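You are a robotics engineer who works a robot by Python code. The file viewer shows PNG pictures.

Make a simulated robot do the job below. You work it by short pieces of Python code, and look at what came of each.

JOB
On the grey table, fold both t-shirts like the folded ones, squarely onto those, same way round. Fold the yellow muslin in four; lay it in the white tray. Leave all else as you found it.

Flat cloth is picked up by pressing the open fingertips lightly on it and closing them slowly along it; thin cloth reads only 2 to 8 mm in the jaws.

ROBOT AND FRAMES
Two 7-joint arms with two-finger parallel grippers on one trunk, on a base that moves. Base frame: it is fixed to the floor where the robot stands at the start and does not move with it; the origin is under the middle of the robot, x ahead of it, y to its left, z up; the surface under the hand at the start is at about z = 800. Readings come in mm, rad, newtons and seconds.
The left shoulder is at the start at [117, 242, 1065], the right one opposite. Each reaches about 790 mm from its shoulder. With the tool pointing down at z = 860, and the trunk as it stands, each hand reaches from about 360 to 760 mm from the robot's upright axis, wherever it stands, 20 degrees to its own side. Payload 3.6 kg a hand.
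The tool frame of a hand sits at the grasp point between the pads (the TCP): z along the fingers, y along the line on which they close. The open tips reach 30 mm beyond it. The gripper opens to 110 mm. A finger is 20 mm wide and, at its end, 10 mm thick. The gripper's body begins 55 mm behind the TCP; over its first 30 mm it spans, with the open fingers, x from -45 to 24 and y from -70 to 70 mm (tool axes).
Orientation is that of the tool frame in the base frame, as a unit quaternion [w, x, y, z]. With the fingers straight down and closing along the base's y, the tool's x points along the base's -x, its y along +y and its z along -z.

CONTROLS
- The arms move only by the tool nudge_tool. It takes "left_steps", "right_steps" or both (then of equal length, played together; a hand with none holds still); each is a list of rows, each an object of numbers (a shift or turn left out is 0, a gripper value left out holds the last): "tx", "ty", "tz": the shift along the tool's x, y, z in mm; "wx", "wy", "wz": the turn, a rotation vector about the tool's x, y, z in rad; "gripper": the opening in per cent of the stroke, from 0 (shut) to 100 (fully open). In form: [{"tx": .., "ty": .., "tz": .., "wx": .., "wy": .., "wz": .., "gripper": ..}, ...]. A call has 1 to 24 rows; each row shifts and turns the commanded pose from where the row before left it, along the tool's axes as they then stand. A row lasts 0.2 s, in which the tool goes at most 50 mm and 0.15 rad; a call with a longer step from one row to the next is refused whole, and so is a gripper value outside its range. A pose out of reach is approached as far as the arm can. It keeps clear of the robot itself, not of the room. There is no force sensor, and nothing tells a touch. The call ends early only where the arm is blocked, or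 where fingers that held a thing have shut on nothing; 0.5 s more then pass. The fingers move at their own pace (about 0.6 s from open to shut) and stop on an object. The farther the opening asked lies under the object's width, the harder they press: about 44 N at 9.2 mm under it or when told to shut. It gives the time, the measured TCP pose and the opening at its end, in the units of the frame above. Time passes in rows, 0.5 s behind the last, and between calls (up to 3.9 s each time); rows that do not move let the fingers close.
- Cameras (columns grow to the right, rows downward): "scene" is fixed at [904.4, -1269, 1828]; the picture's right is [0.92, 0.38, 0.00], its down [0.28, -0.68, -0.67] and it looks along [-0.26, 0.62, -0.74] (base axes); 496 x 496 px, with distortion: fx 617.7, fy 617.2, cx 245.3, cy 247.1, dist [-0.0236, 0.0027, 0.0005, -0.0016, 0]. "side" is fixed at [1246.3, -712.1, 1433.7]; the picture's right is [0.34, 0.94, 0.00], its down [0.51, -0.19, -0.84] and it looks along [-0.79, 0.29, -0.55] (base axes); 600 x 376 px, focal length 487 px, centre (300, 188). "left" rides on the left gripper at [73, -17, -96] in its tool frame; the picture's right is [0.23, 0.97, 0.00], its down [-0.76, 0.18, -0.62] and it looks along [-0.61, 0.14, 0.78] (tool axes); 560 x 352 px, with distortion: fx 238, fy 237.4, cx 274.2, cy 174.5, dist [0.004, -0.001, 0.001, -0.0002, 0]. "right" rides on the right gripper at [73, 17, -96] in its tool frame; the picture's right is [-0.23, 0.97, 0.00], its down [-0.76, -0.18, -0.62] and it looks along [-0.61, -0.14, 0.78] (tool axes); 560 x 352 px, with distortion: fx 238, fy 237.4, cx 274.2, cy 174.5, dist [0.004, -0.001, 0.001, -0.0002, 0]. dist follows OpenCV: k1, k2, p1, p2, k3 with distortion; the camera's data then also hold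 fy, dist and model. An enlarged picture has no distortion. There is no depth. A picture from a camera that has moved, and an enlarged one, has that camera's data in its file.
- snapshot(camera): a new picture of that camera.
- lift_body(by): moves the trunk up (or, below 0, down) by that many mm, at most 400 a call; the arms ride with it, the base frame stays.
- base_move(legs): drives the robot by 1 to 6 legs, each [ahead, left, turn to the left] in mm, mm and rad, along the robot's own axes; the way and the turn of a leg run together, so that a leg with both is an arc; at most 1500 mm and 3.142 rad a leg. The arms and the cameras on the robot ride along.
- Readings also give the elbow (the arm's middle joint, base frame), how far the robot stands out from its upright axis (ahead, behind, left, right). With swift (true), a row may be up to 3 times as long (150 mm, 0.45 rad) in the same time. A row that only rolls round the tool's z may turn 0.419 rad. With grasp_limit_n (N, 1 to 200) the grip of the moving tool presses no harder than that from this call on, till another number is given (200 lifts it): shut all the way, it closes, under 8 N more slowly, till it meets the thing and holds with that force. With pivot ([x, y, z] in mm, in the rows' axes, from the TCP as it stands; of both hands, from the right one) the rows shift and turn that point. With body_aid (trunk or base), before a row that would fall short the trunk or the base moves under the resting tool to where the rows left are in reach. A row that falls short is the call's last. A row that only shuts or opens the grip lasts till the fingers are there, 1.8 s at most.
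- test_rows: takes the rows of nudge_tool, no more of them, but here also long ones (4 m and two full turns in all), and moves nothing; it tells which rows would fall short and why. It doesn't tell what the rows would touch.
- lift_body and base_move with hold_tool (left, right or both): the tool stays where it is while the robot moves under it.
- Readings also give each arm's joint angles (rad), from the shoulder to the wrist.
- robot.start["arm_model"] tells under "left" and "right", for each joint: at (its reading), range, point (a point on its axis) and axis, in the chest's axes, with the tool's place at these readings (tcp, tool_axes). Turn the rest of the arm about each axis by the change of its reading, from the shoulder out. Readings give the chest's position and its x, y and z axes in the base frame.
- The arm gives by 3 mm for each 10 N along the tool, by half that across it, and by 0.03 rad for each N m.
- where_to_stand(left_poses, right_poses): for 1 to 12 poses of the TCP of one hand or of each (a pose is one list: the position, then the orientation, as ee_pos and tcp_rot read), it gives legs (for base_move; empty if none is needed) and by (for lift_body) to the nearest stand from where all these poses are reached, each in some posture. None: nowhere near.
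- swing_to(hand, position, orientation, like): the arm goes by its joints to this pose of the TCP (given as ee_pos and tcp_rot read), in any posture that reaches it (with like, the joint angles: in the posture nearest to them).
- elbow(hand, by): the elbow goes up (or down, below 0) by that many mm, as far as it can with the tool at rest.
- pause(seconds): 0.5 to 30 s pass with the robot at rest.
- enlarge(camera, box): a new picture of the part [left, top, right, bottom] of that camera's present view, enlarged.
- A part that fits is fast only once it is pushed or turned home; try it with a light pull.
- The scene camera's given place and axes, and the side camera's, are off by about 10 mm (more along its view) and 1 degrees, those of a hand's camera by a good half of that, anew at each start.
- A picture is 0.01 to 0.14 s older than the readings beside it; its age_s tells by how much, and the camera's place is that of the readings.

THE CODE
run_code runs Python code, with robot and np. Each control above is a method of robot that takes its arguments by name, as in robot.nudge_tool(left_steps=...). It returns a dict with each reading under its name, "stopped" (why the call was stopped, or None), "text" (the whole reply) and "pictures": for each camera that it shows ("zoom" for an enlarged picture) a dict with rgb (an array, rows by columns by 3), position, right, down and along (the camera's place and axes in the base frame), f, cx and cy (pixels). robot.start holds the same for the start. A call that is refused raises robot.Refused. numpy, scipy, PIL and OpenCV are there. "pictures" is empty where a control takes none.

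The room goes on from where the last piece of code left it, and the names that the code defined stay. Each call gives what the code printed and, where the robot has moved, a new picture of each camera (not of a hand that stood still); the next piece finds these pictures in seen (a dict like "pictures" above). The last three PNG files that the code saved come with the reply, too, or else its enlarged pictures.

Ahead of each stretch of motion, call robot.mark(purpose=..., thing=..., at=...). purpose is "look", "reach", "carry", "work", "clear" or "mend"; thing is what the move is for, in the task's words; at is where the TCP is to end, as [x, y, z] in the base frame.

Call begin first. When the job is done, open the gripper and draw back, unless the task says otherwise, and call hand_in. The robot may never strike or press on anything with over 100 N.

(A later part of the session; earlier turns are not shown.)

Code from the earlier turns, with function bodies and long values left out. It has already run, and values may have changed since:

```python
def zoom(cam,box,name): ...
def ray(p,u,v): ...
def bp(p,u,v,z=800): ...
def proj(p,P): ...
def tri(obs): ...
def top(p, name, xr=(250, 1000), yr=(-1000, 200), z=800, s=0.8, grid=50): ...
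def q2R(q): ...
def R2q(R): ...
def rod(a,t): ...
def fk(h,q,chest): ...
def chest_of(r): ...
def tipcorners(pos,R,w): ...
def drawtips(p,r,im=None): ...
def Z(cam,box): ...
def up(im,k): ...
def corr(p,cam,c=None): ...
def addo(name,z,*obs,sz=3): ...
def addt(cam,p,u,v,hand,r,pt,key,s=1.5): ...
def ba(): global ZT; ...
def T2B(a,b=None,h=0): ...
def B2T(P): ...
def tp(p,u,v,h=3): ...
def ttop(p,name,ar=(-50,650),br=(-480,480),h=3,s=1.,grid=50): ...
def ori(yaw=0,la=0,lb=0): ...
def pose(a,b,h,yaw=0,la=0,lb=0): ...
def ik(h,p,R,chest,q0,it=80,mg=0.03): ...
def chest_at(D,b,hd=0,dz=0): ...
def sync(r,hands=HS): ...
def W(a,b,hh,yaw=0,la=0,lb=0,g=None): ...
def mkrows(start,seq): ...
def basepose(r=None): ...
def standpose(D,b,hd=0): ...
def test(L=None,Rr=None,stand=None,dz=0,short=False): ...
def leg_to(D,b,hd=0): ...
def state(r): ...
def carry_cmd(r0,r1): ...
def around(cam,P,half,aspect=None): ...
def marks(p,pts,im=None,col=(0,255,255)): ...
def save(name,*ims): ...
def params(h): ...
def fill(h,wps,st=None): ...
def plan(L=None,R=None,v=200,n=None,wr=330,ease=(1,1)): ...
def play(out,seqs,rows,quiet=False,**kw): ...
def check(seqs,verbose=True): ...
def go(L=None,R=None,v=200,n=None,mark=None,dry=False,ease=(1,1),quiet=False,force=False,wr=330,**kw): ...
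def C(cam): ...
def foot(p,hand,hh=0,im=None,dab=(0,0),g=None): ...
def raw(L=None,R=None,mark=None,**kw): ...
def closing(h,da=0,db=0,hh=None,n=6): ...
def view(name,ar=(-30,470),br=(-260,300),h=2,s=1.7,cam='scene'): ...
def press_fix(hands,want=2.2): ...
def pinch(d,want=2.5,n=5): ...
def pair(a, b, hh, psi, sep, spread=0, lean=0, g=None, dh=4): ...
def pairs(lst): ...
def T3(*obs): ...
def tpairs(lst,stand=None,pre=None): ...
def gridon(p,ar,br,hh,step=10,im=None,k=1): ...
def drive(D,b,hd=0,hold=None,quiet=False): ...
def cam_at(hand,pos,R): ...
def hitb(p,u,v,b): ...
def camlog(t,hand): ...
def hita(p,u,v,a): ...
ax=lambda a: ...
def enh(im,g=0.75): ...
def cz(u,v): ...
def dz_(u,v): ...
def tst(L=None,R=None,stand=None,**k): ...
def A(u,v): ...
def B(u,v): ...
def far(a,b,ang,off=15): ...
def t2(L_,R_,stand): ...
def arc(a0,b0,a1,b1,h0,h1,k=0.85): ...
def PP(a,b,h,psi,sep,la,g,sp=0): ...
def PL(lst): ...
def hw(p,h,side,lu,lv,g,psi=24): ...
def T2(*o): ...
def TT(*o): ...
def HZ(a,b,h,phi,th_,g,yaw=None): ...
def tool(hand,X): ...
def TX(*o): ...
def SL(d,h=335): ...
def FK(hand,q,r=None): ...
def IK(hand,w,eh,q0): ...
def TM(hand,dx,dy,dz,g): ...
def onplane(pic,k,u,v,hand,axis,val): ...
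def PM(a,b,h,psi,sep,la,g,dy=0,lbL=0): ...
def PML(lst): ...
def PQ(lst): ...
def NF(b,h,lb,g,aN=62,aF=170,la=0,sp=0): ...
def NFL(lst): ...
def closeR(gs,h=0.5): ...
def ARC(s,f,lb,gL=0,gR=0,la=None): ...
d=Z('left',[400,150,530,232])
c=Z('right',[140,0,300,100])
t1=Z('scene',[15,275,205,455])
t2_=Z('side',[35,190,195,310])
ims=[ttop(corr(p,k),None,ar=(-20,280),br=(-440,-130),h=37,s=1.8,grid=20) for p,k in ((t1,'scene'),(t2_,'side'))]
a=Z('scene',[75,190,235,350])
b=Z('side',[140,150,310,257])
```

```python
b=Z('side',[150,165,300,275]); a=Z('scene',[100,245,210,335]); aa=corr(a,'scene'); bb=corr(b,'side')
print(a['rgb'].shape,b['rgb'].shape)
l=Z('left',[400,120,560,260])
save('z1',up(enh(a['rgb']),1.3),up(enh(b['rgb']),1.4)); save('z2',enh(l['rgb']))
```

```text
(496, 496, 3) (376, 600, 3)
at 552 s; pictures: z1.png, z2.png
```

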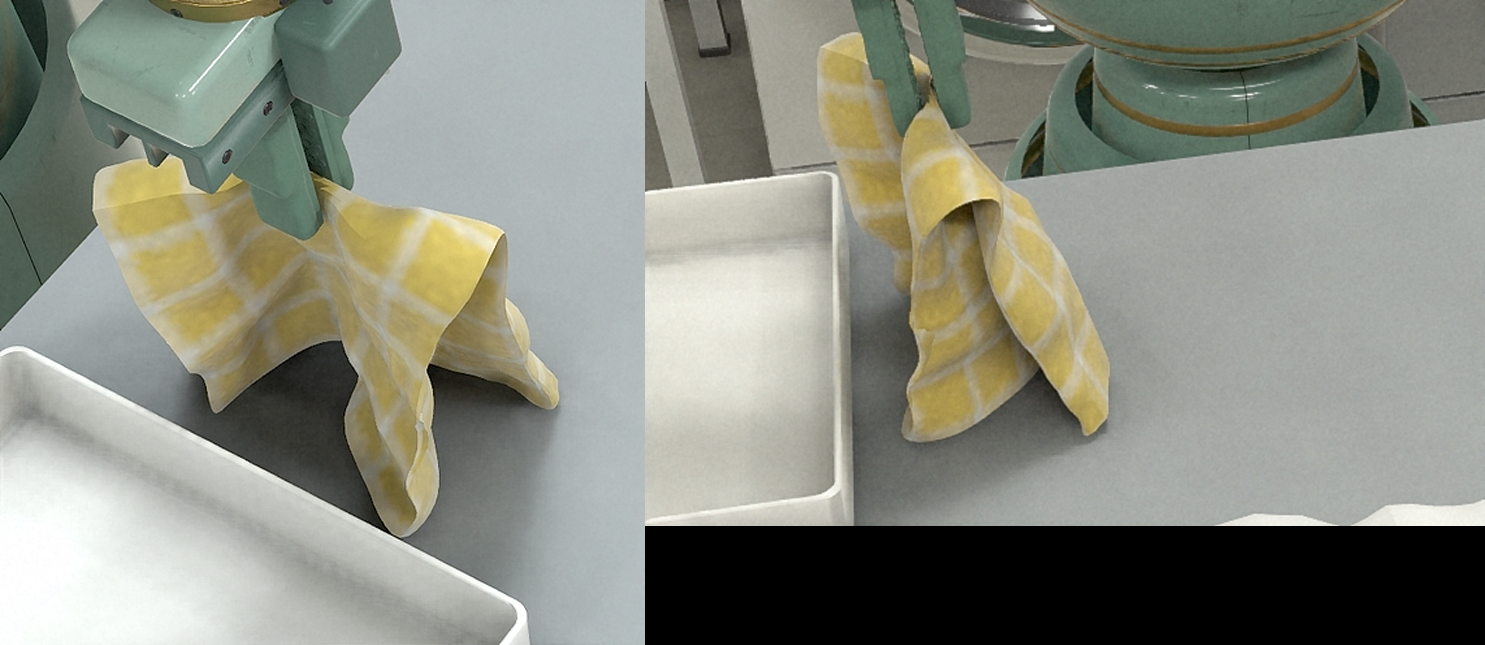

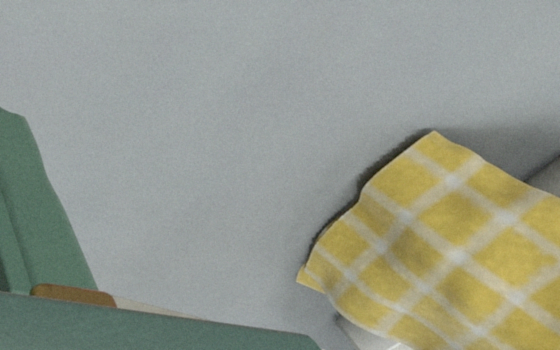

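```python
for nm,(p,q) in dict(far34=((405,535),(908,438)),near34=((215,410),(905,292)),far12=((555,407),(1090,434)),foldfar=((500,235),(985,200)),foldnear=((100,178),(828,45)),hemmid=((345,345),(1035,372))).items():
    print(nm,TT((aa,1.3,*p),(bb,1.4,q[0]-645,q[1])))
```

```text
far34 (array([ 178., -170.,   -0.]), [[-0.0, -0.0], [-0.0, 0.0]])
near34 (array([  96., -166.,   13.]), [[-0.0, -0.3], [-0.1, 0.2]])
far12 (array([193., -97.,  -1.]), [[-0.1, -1.0], [-0.4, 0.7]])
foldfar (array([ 199., -127.,  128.]), [[0.1, 1.1], [0.5, -0.7]])
foldnear (array([  79., -179.,  135.]), [[0.6, 9.1], [3.5, -5.7]])
hemmid (array([ 109., -109.,  -21.]), [[2.6, 20.5], [7.9, -13.9]])
at 552 s; pictures: none, as the robot has not moved
```

```python
R_=[(135,-185,124,-1,1,10,0),(136,-225,102,-1,1,16,0),(136,-252,74,-1,1,22,0)]
go(R=R_,v=70,mark=('carry','yellow muslin to the white tray','right'))
a=Z('scene',[50,240,210,400]); b=Z('side',[90,165,250,290]); c=Z('right',[170,20,490,221])
save('z1',enh(a['rgb']),enh(b['rgb'])); save('z2',enh(c['rgb'],.9))
```

```text
12 rows
t=555.0 base D=380 b=43 hd=-0.2 chest z=1072
 left tip [190.4 289.7 150. ] err [ 0.3 -0.3  0. ] rot 0.004 grip 49.2 elbow [-22. 483. 300.] q [ 1.96  0.78 -1.4   1.62  2.44 -2.24 -1.34]
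 right tip [ 135.6 -251.9   72.5] err [-0.5  0.1 -1.5] rot 0.003 grip 7.2 elbow [-121. -477.  266.] q [ 1.82  1.18 -1.51  1.8   2.37 -1.64  1.1 ]
at 555 s; pictures: scene, right, side, z1.png, z2.png
```

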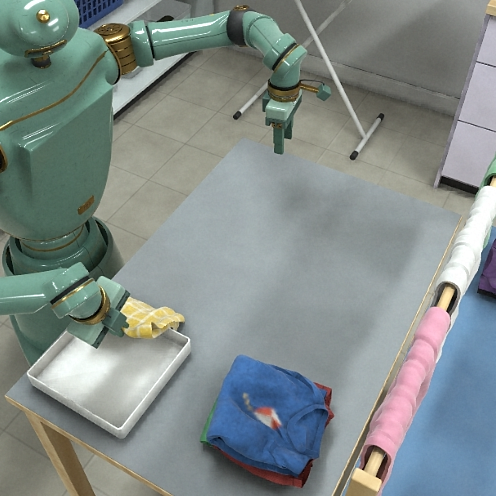

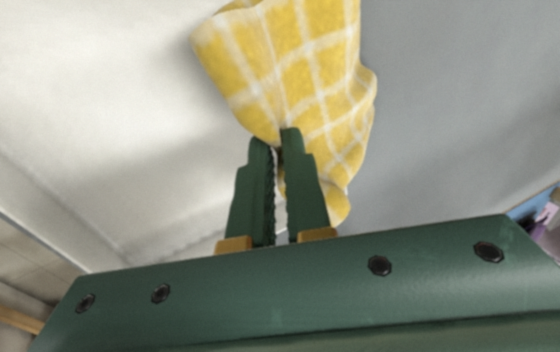

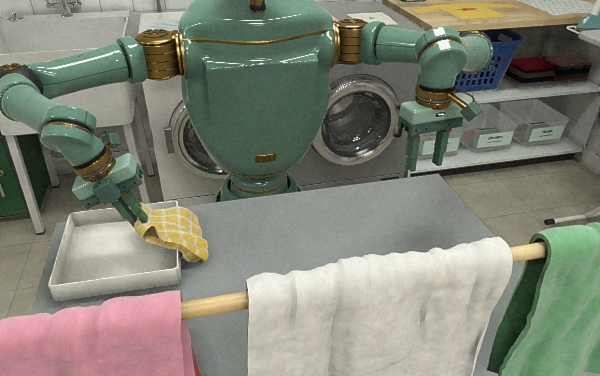

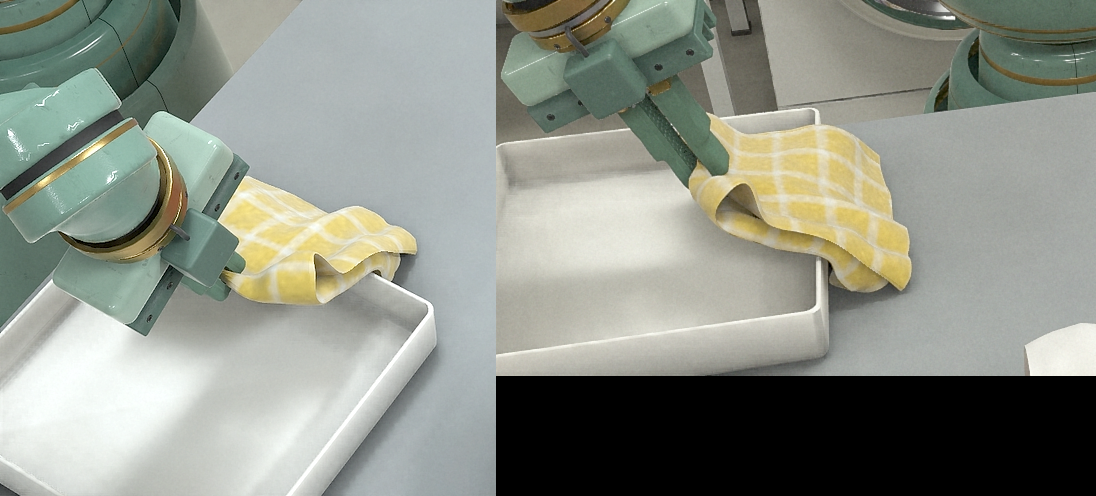

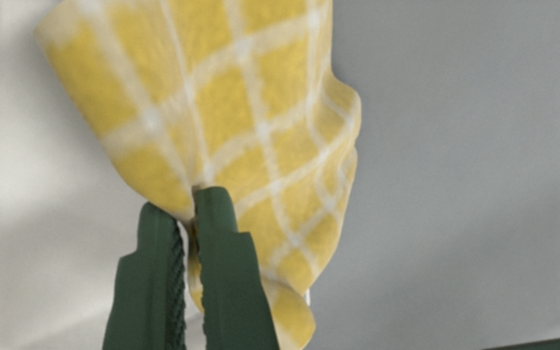

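```python
b=Z('side',[125,195,225,275]); a=Z('scene',[120,290,200,360]); l=Z('left',[430,130,560,260])
save('z1',enh(a['rgb']),enh(b['rgb'])); save('z2',enh(l['rgb']))
```

```text
at 555 s; pictures: z1.png, z2.png
```

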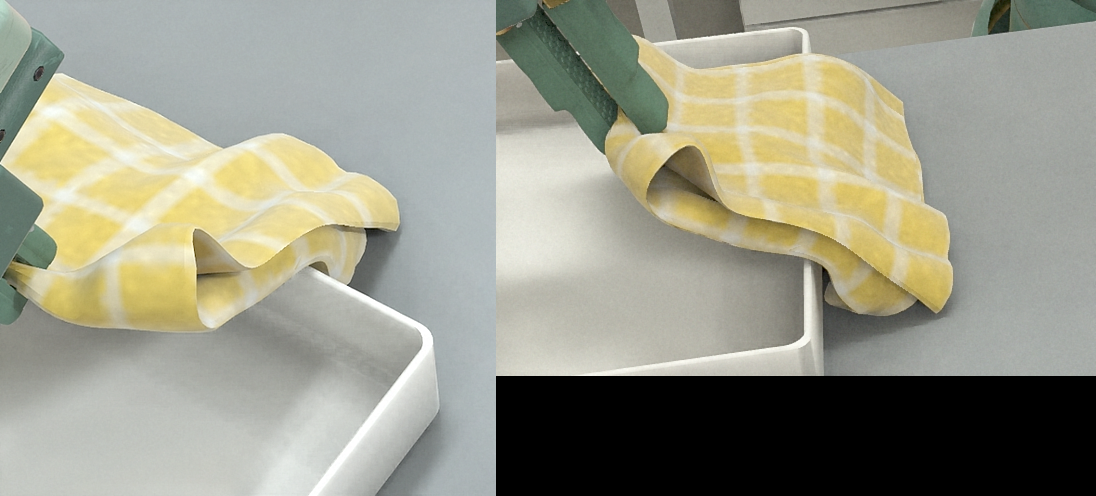

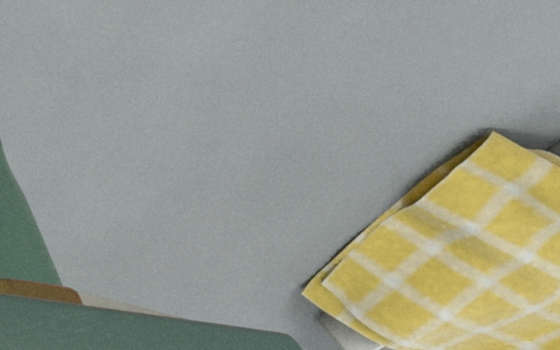

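```python
R_=[(136,-272,56,-1,1,25,0),(136,-291,44,-1,1,28,0)]
go(R=R_,v=40,mark=('carry','yellow muslin to the white tray','right'))
a=Z('scene',[80,280,200,400]); b=Z('side',[100,195,220,280]); l=Z('left',[450,140,560,250])
save('z1',enh(a['rgb']),enh(b['rgb'])); save('z2',enh(l['rgb']))
```

```text
8 rows
t=557.2 base D=380 b=43 hd=-0.2 chest z=1072
 left tip [190.3 289.7 150.1] err [ 0.2 -0.3  0.1] rot 0.004 grip 49.2 elbow [-22. 483. 300.] q [ 1.96  0.78 -1.4   1.62  2.44 -2.24 -1.34]
 right tip [ 135.2 -290.8   42.9] err [-0.8  0.2 -1.1] rot 0.003 grip 7.2 elbow [-143. -486.  253.] q [ 1.7   1.26 -1.49  1.69  2.43 -1.57  0.84]
at 557 s; pictures: scene, right, side, z1.png, z2.png
```

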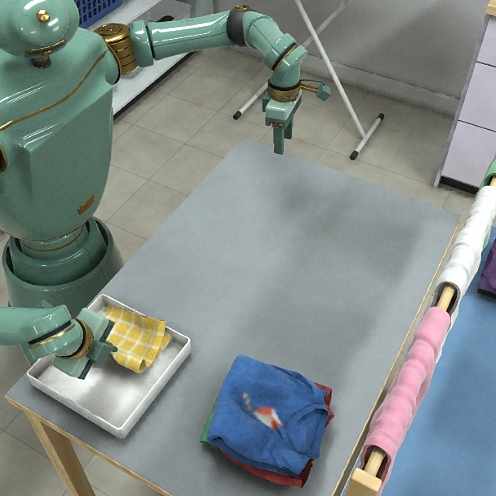

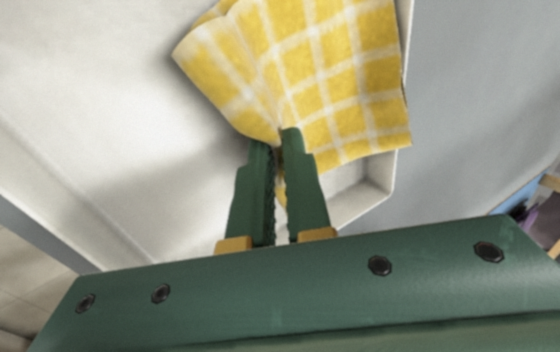

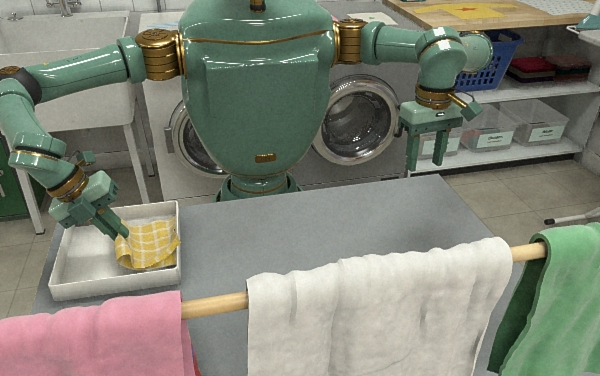

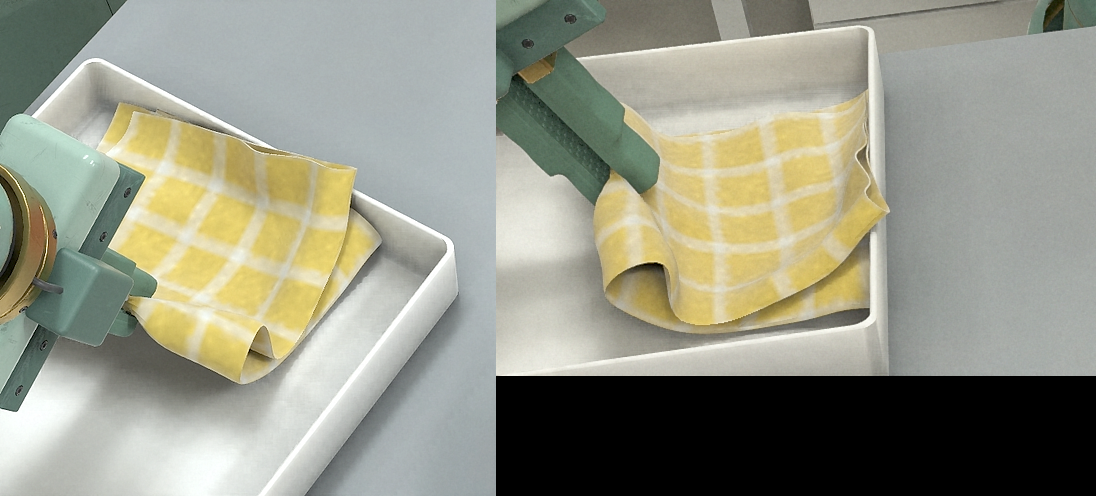

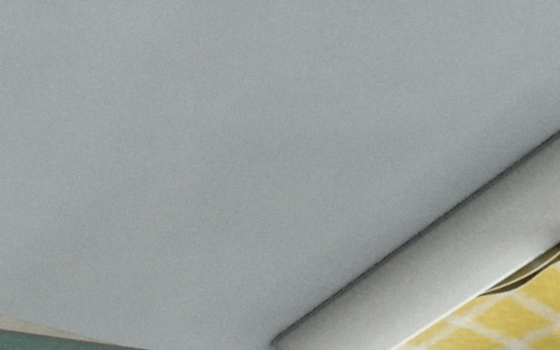

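```python
R_=[(136,-318,30,-1,1,29,0),(136,-340,17,-1,1,30,0)]
go(R=R_,v=50,mark=('carry','yellow muslin to the white tray','right'))
a=Z('scene',[45,280,200,435]); b=Z('side',[60,195,200,290]); c=Z('right',[120,0,480,226])
save('z1',enh(a['rgb']),enh(b['rgb']))
ims=[ttop(corr(p,k),None,ar=(10,270),br=(-430,-170),h=8,s=1.8,grid=20) for p,k in ((a,'scene'),(b,'side'),(c,'right'))]
save('z2',*ims)
```

```text
8 rows
t=559.2 base D=380 b=43 hd=-0.2 chest z=1072
 left tip [190.3 289.7 150. ] err [ 0.2 -0.3  0. ] rot 0.004 grip 49.2 elbow [-22. 483. 300.] q [ 1.96  0.78 -1.4   1.62  2.44 -2.24 -1.34]
 right tip [ 135.2 -339.9   16.1] err [-0.8  0.2 -0.9] rot 0.003 grip 7.2 elbow [-154. -491.  245.] q [ 1.62  1.29 -1.48  1.54  2.5  -1.58  0.63]
at 559 s; pictures: scene, right, side, z1.png, z2.png
```

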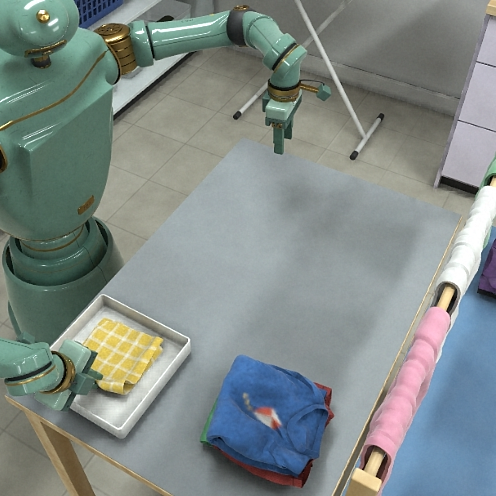

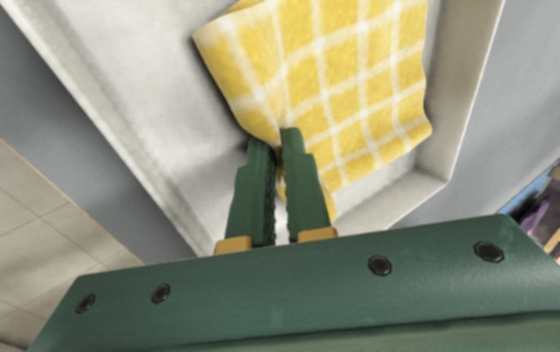

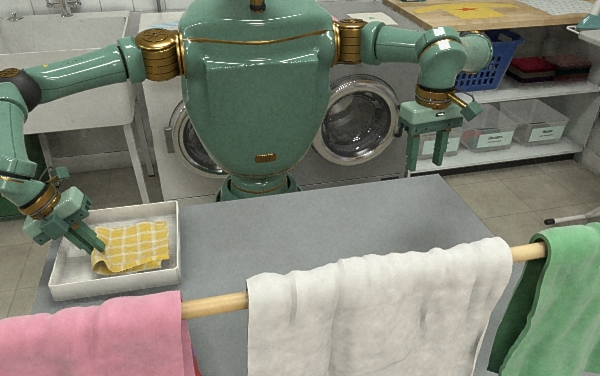

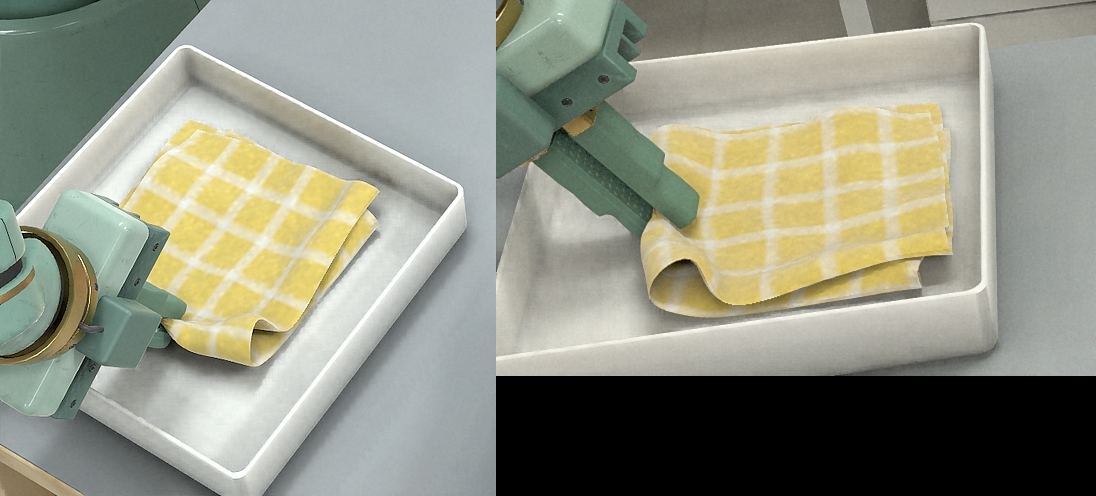

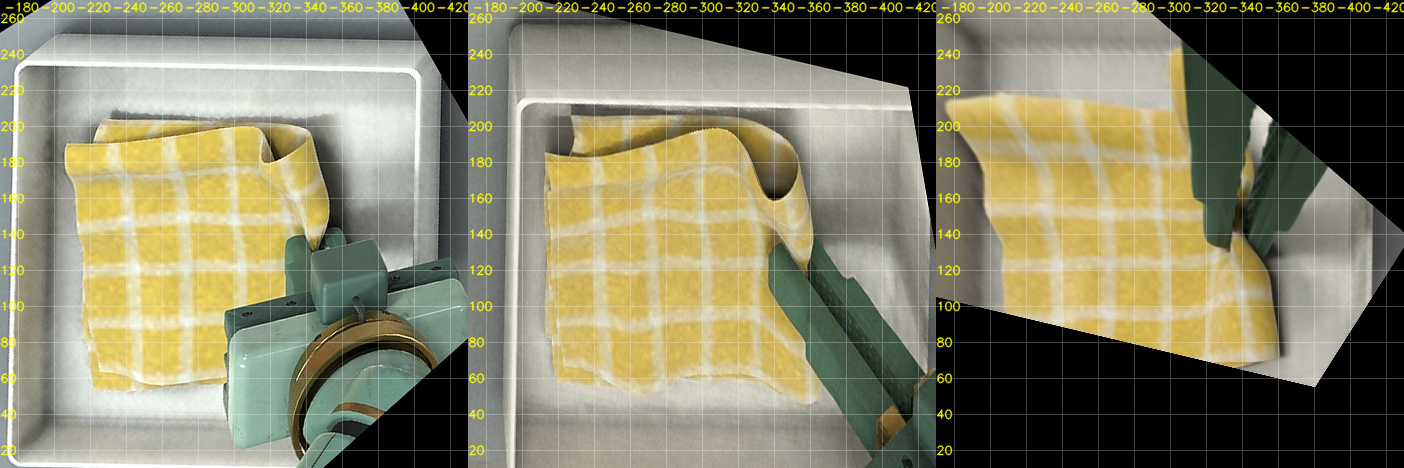

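```python
R_=[(136,-347,17,-1,1,30,0),(136,-338,22.5,-1,1,30,28),(136,-352,42,-1,1,28,30),(136,-360,70,-1,1,22,34)]
go(R=R_,v=50,mark=('clear','yellow muslin in the white tray','right'))
a=Z('scene',[45,280,200,435]); b=Z('side',[60,195,200,290]); c=Z('right',[120,0,480,226])
save('z1',enh(a['rgb']),enh(b['rgb']))
```

```text
11 rows
t=561.9 base D=380 b=43 hd=-0.2 chest z=1072
 left tip [190.3 289.6 150.1] err [ 0.3 -0.4  0.1] rot 0.004 grip 49.2 elbow [-22. 483. 300.] q [ 1.96  0.78 -1.4   1.62  2.44 -2.24 -1.34]
 right tip [ 135.8 -359.8   68.3] err [-0.3  0.3 -1.7] rot 0.003 grip 34.4 elbow [-154. -492.  262.] q [ 1.76  1.3  -1.44  1.58  2.47 -1.8   0.85]
at 562 s; pictures: scene, right, side, z1.png
```

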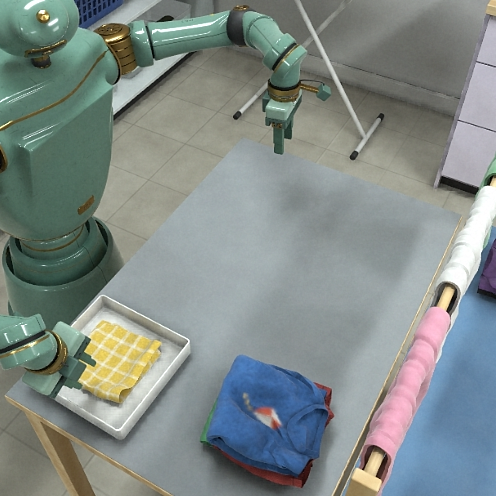

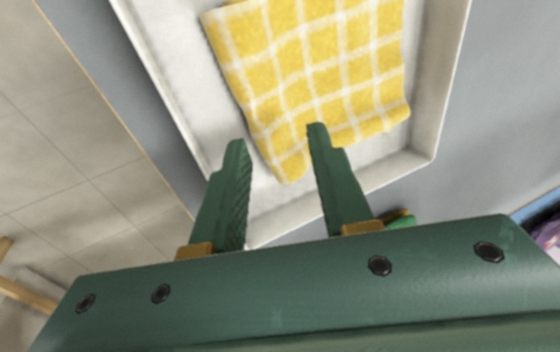

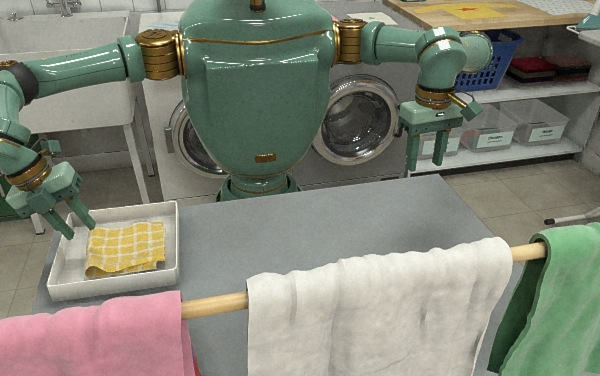

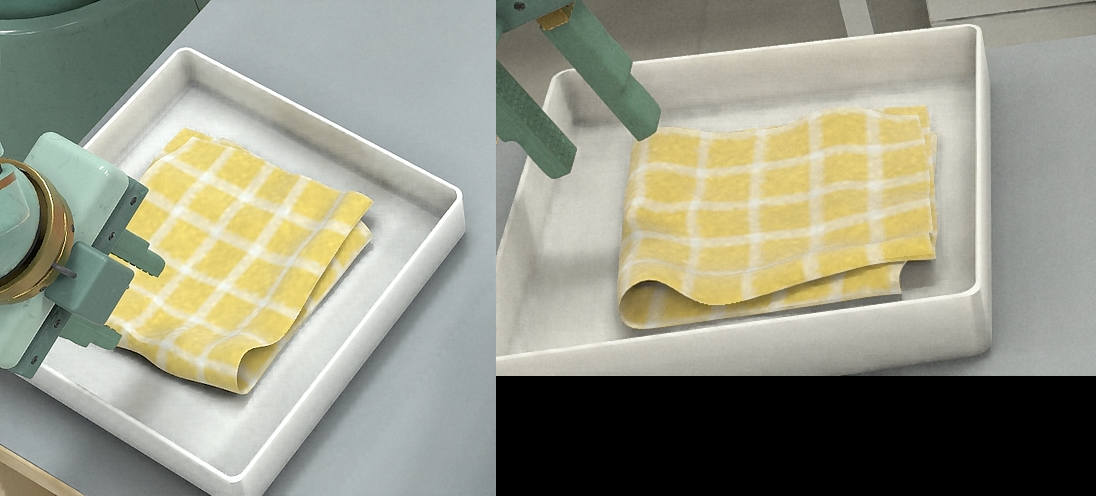

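```python
a=Z('scene',[70,310,175,415]); b=Z('side',[75,210,180,285]); aa=corr(a,'scene'); bb=corr(b,'side')
save('z1',up(enh(a['rgb'],1.3),1.3),up(enh(b['rgb'],1.1),1.4))
t1=Z('scene',[15,275,205,455]); t2_=Z('side',[35,190,195,310])
ims=[ttop(corr(p,k),None,ar=(-20,280),br=(-440,-130),h=37,s=1.8,grid=20) for p,k in ((t1,'scene'),(t2_,'side'))]
save('z2',*ims)
```

```text
at 562 s; pictures: z1.png, z2.png
```

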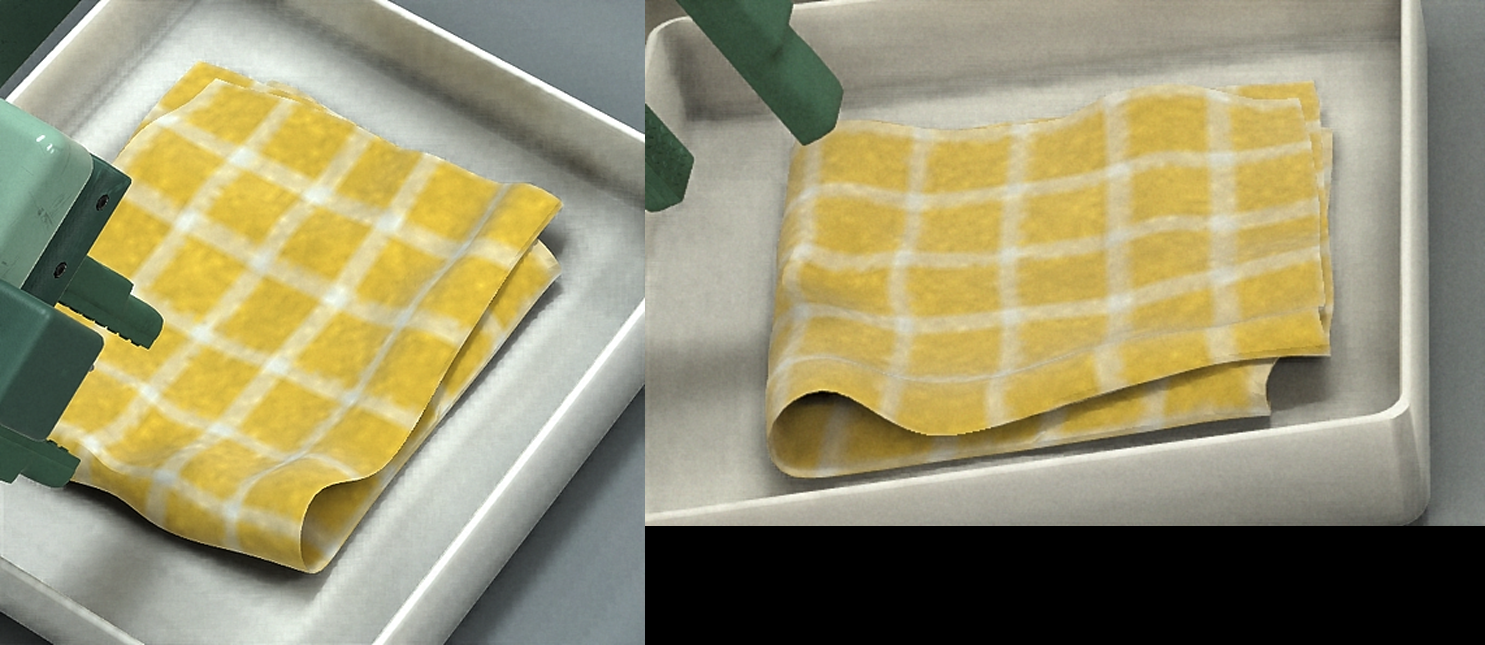

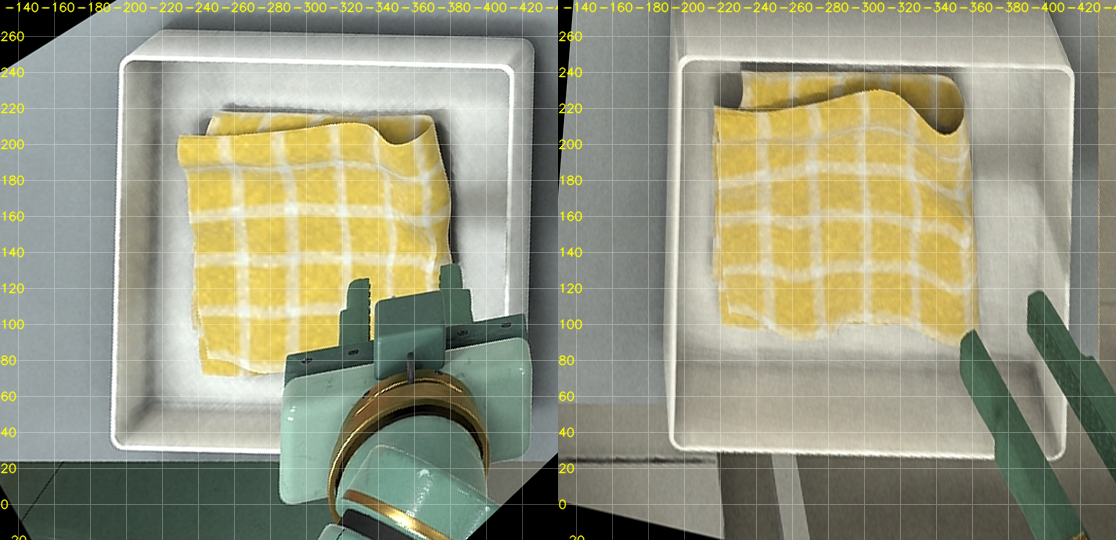

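```python
for nm,(p,q) in dict(upfar=((562,203),(1329,354)),lowfar=((560,275),(1270,414)),L2=((200,62),(1312,81)),L1=((218,80),(1298,99)),looptop=((322,486),(828,391)),loopbot=((318,573),(810,477)),dip=((385,465),(945,435))).items():
    print(nm,TT((aa,1.3,*p),(bb,1.4,q[0]-645,q[1])))
```

```text
upfar (array([ 195., -219.,   16.]), [[0.2, 1.1], [0.7, -1.1]])
lowfar (array([ 205., -237.,    6.]), [[-0.0, -0.2], [-0.1, 0.2]])
L2 (array([  53., -226.,    3.]), [[-0.0, -0.4], [-0.2, 0.3]])
L1 (array([  64., -230.,    5.]), [[-0.0, -0.3], [-0.2, 0.2]])
looptop (array([ 198., -344.,   31.]), [[0.4, 1.9], [1.2, -1.8]])
loopbot (array([ 200., -356.,    2.]), [[-0.6, -2.8], [-1.7, 2.6]])
dip (array([ 199., -320.,   10.]), [[-0.3, -1.3], [-0.8, 1.3]])
at 562 s; pictures: none, as the robot has not moved
```

```python
R_=[(170,-346,58,-1,1,12,10),(188,-342,38,-1,1,6,5)]
go(R=R_,v=110,mark=('reach','yellow muslin: raised fold','right'),quiet=True,ease=(1,0))
go(R=[(189,-352,20,-1,1,4,5),(189,-361,7.5,-1,1,3,5)],v=35,mark=('work','yellow muslin: press the fold flat','right'),ease=(0,1))
a=Z('scene',[60,300,190,430]); b=Z('side',[70,205,185,287])
save('z1',enh(a['rgb'],1.2),enh(b['rgb'],1.1))
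```

```text
7 rows
t=565.2 base D=380 b=43 hd=-0.2 chest z=1072
 left tip [189.8 290.3 149.9] err [-0.2  0.3 -0.1] rot 0.004 grip 49.2 elbow [-22. 483. 300.] q [ 1.96  0.78 -1.4   1.62  2.44 -2.24 -1.34]
 right tip [ 188.8 -359.2   10.3] err [-0.3  1.6  2.7] rot 0.009 grip 4.4 elbow [ -91. -459.  251.] q [ 1.74  1.07 -1.55  1.48  2.12 -1.76  0.96]
at 565 s; pictures: scene, right, side, z1.png
```

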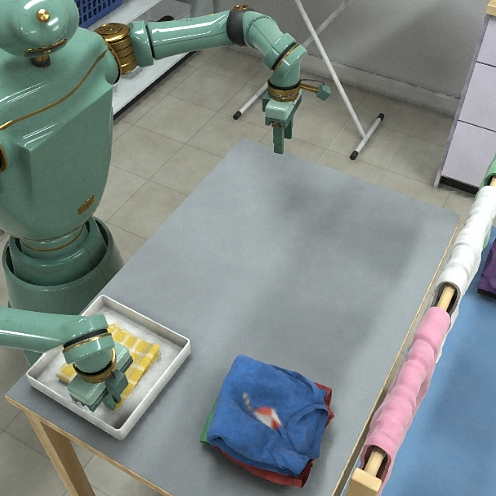

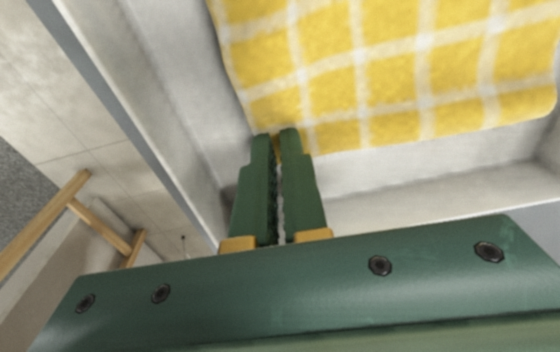

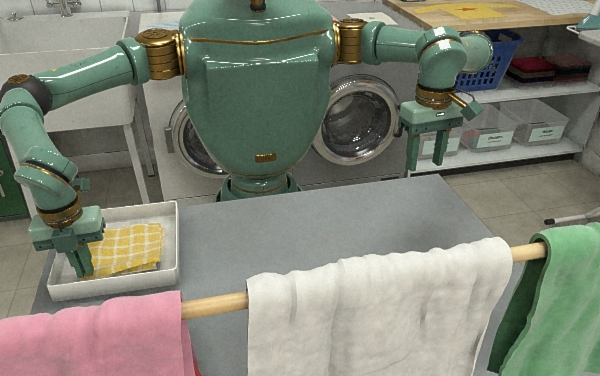

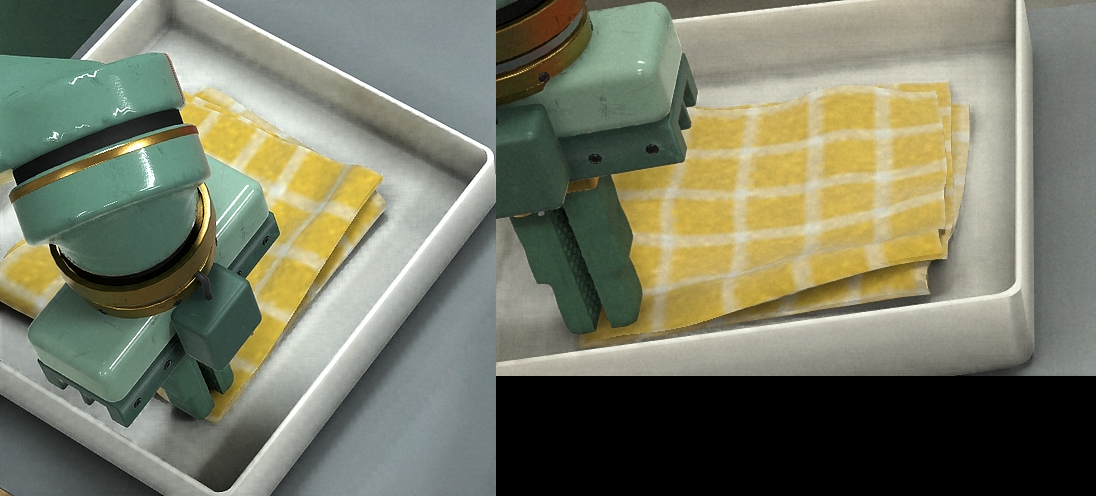

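```python
go(R=[(189,-360,40,-1,1,3,5),(175,-335,110,-1,1,2,40),(150,-290,200,-1,1,0,80)],v=160,mark=('clear','yellow muslin in the white tray','right'))
a=Z('scene',[45,285,195,435]); b=Z('side',[70,205,185,287]); c=Z('right',[130,0,420,182])
save('z1',enh(a['rgb'],1.2),enh(b['rgb'],1.1))
ims=[ttop(corr(p,k),None,ar=(10,270),br=(-430,-170),h=8,s=1.8,grid=20) for p,k in ((a,'scene'),(b,'side'),(c,'right'))]
save('z2',*ims)
```

```text
9 rows
t=567.4 base D=380 b=43 hd=-0.2 chest z=1072
 left tip [190.8 290.  149.9] err [ 0.8  0.  -0.1] rot 0.004 grip 49.2 elbow [-22. 483. 300.] q [ 1.96  0.78 -1.4   1.62  2.44 -2.24 -1.34]
 right tip [ 149.4 -289.1  198.4] err [-0.6  0.9 -1.6] rot 0.001 grip 79.6 elbow [ -85. -445.  342.] q [ 2.24  1.   -1.63  1.67  2.63 -2.27  1.53]
at 567 s; pictures: scene, right, side, z1.png, z2.png
```

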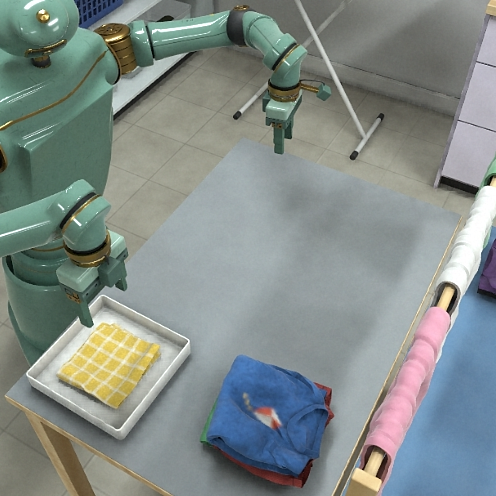

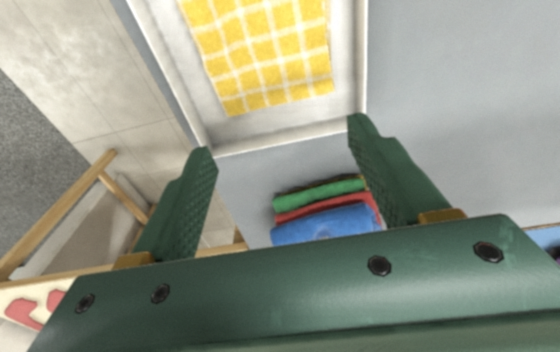

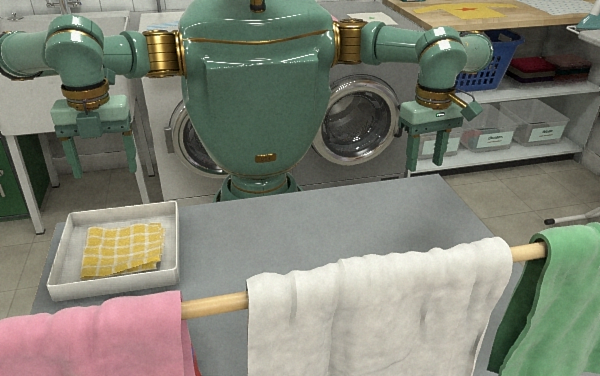

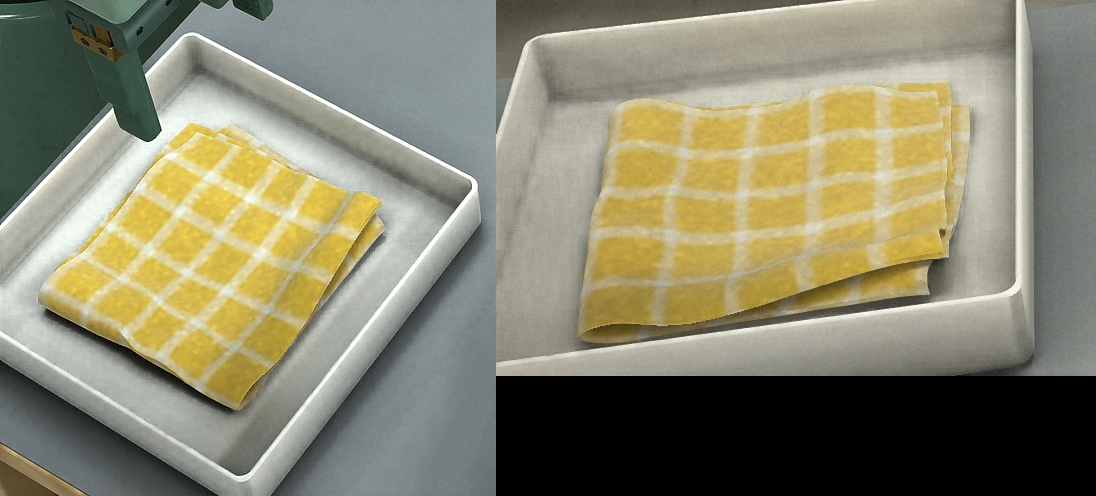

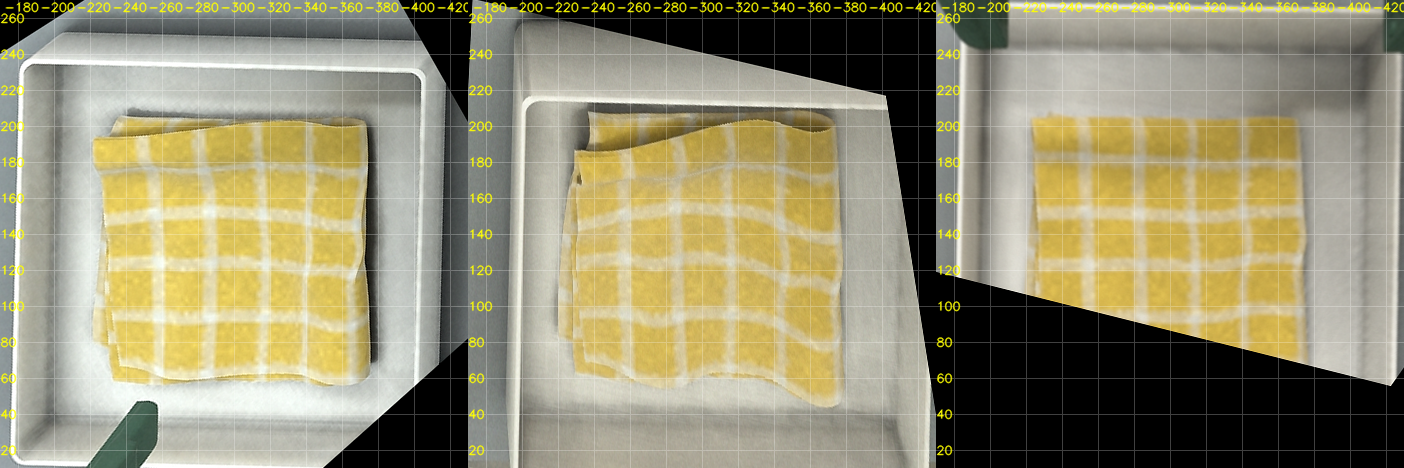

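```python
a=Z('scene',[185,340,345,496]); c=Z('right',[250,150,410,260])
save('z1',enh(a['rgb'],.85),enh(c['rgb'],.85))
s0=robot.start['pictures']
save('z2',s0['scene']['rgb'],robot.snapshot(camera='scene')['pictures']['scene']['rgb'])
save('z3',s0['side']['rgb'],robot.snapshot(camera='side')['pictures']['side']['rgb'])
```

```text
at 567 s; pictures: z1.png, z2.png, z3.png
```

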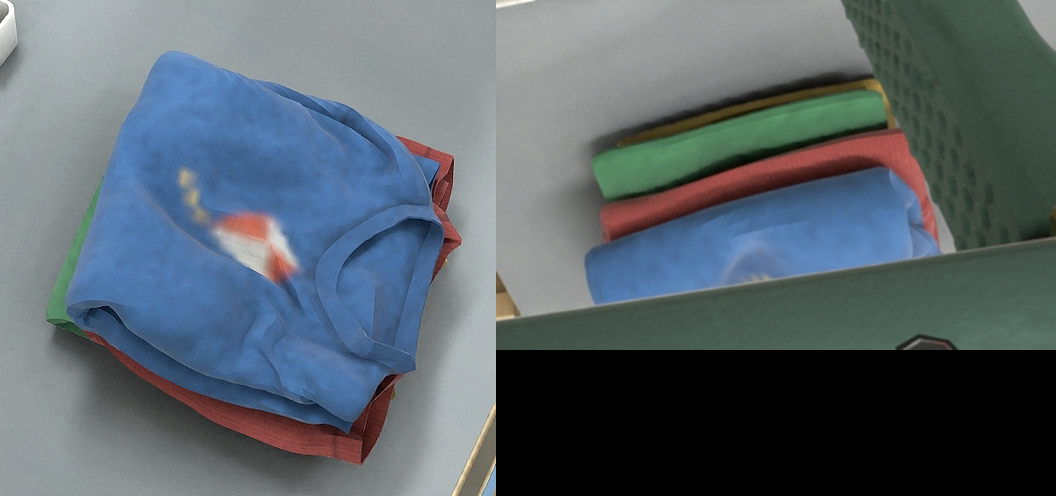

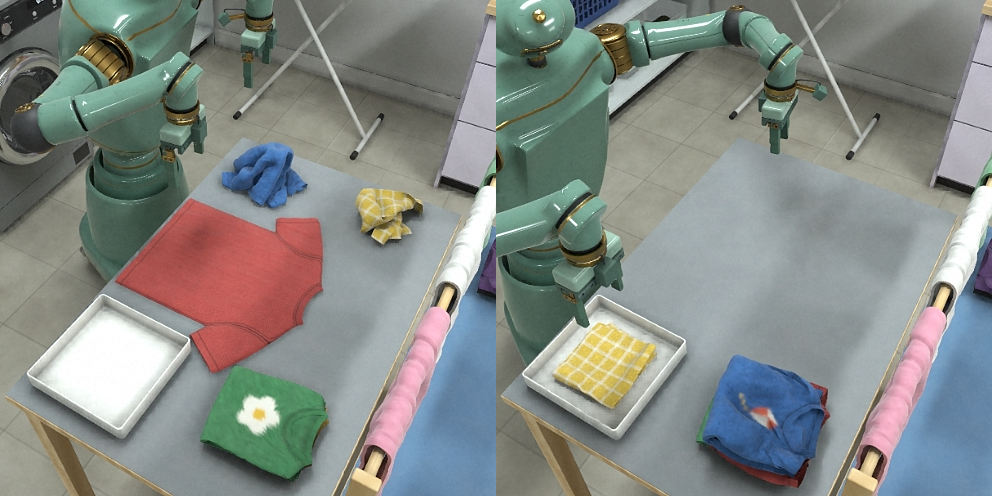

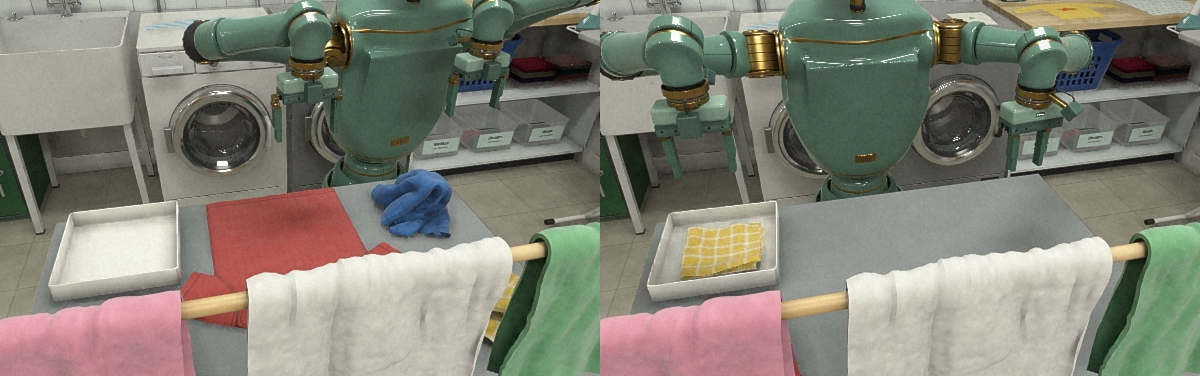

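Request:
hand_in()

```text
Handed in.
```

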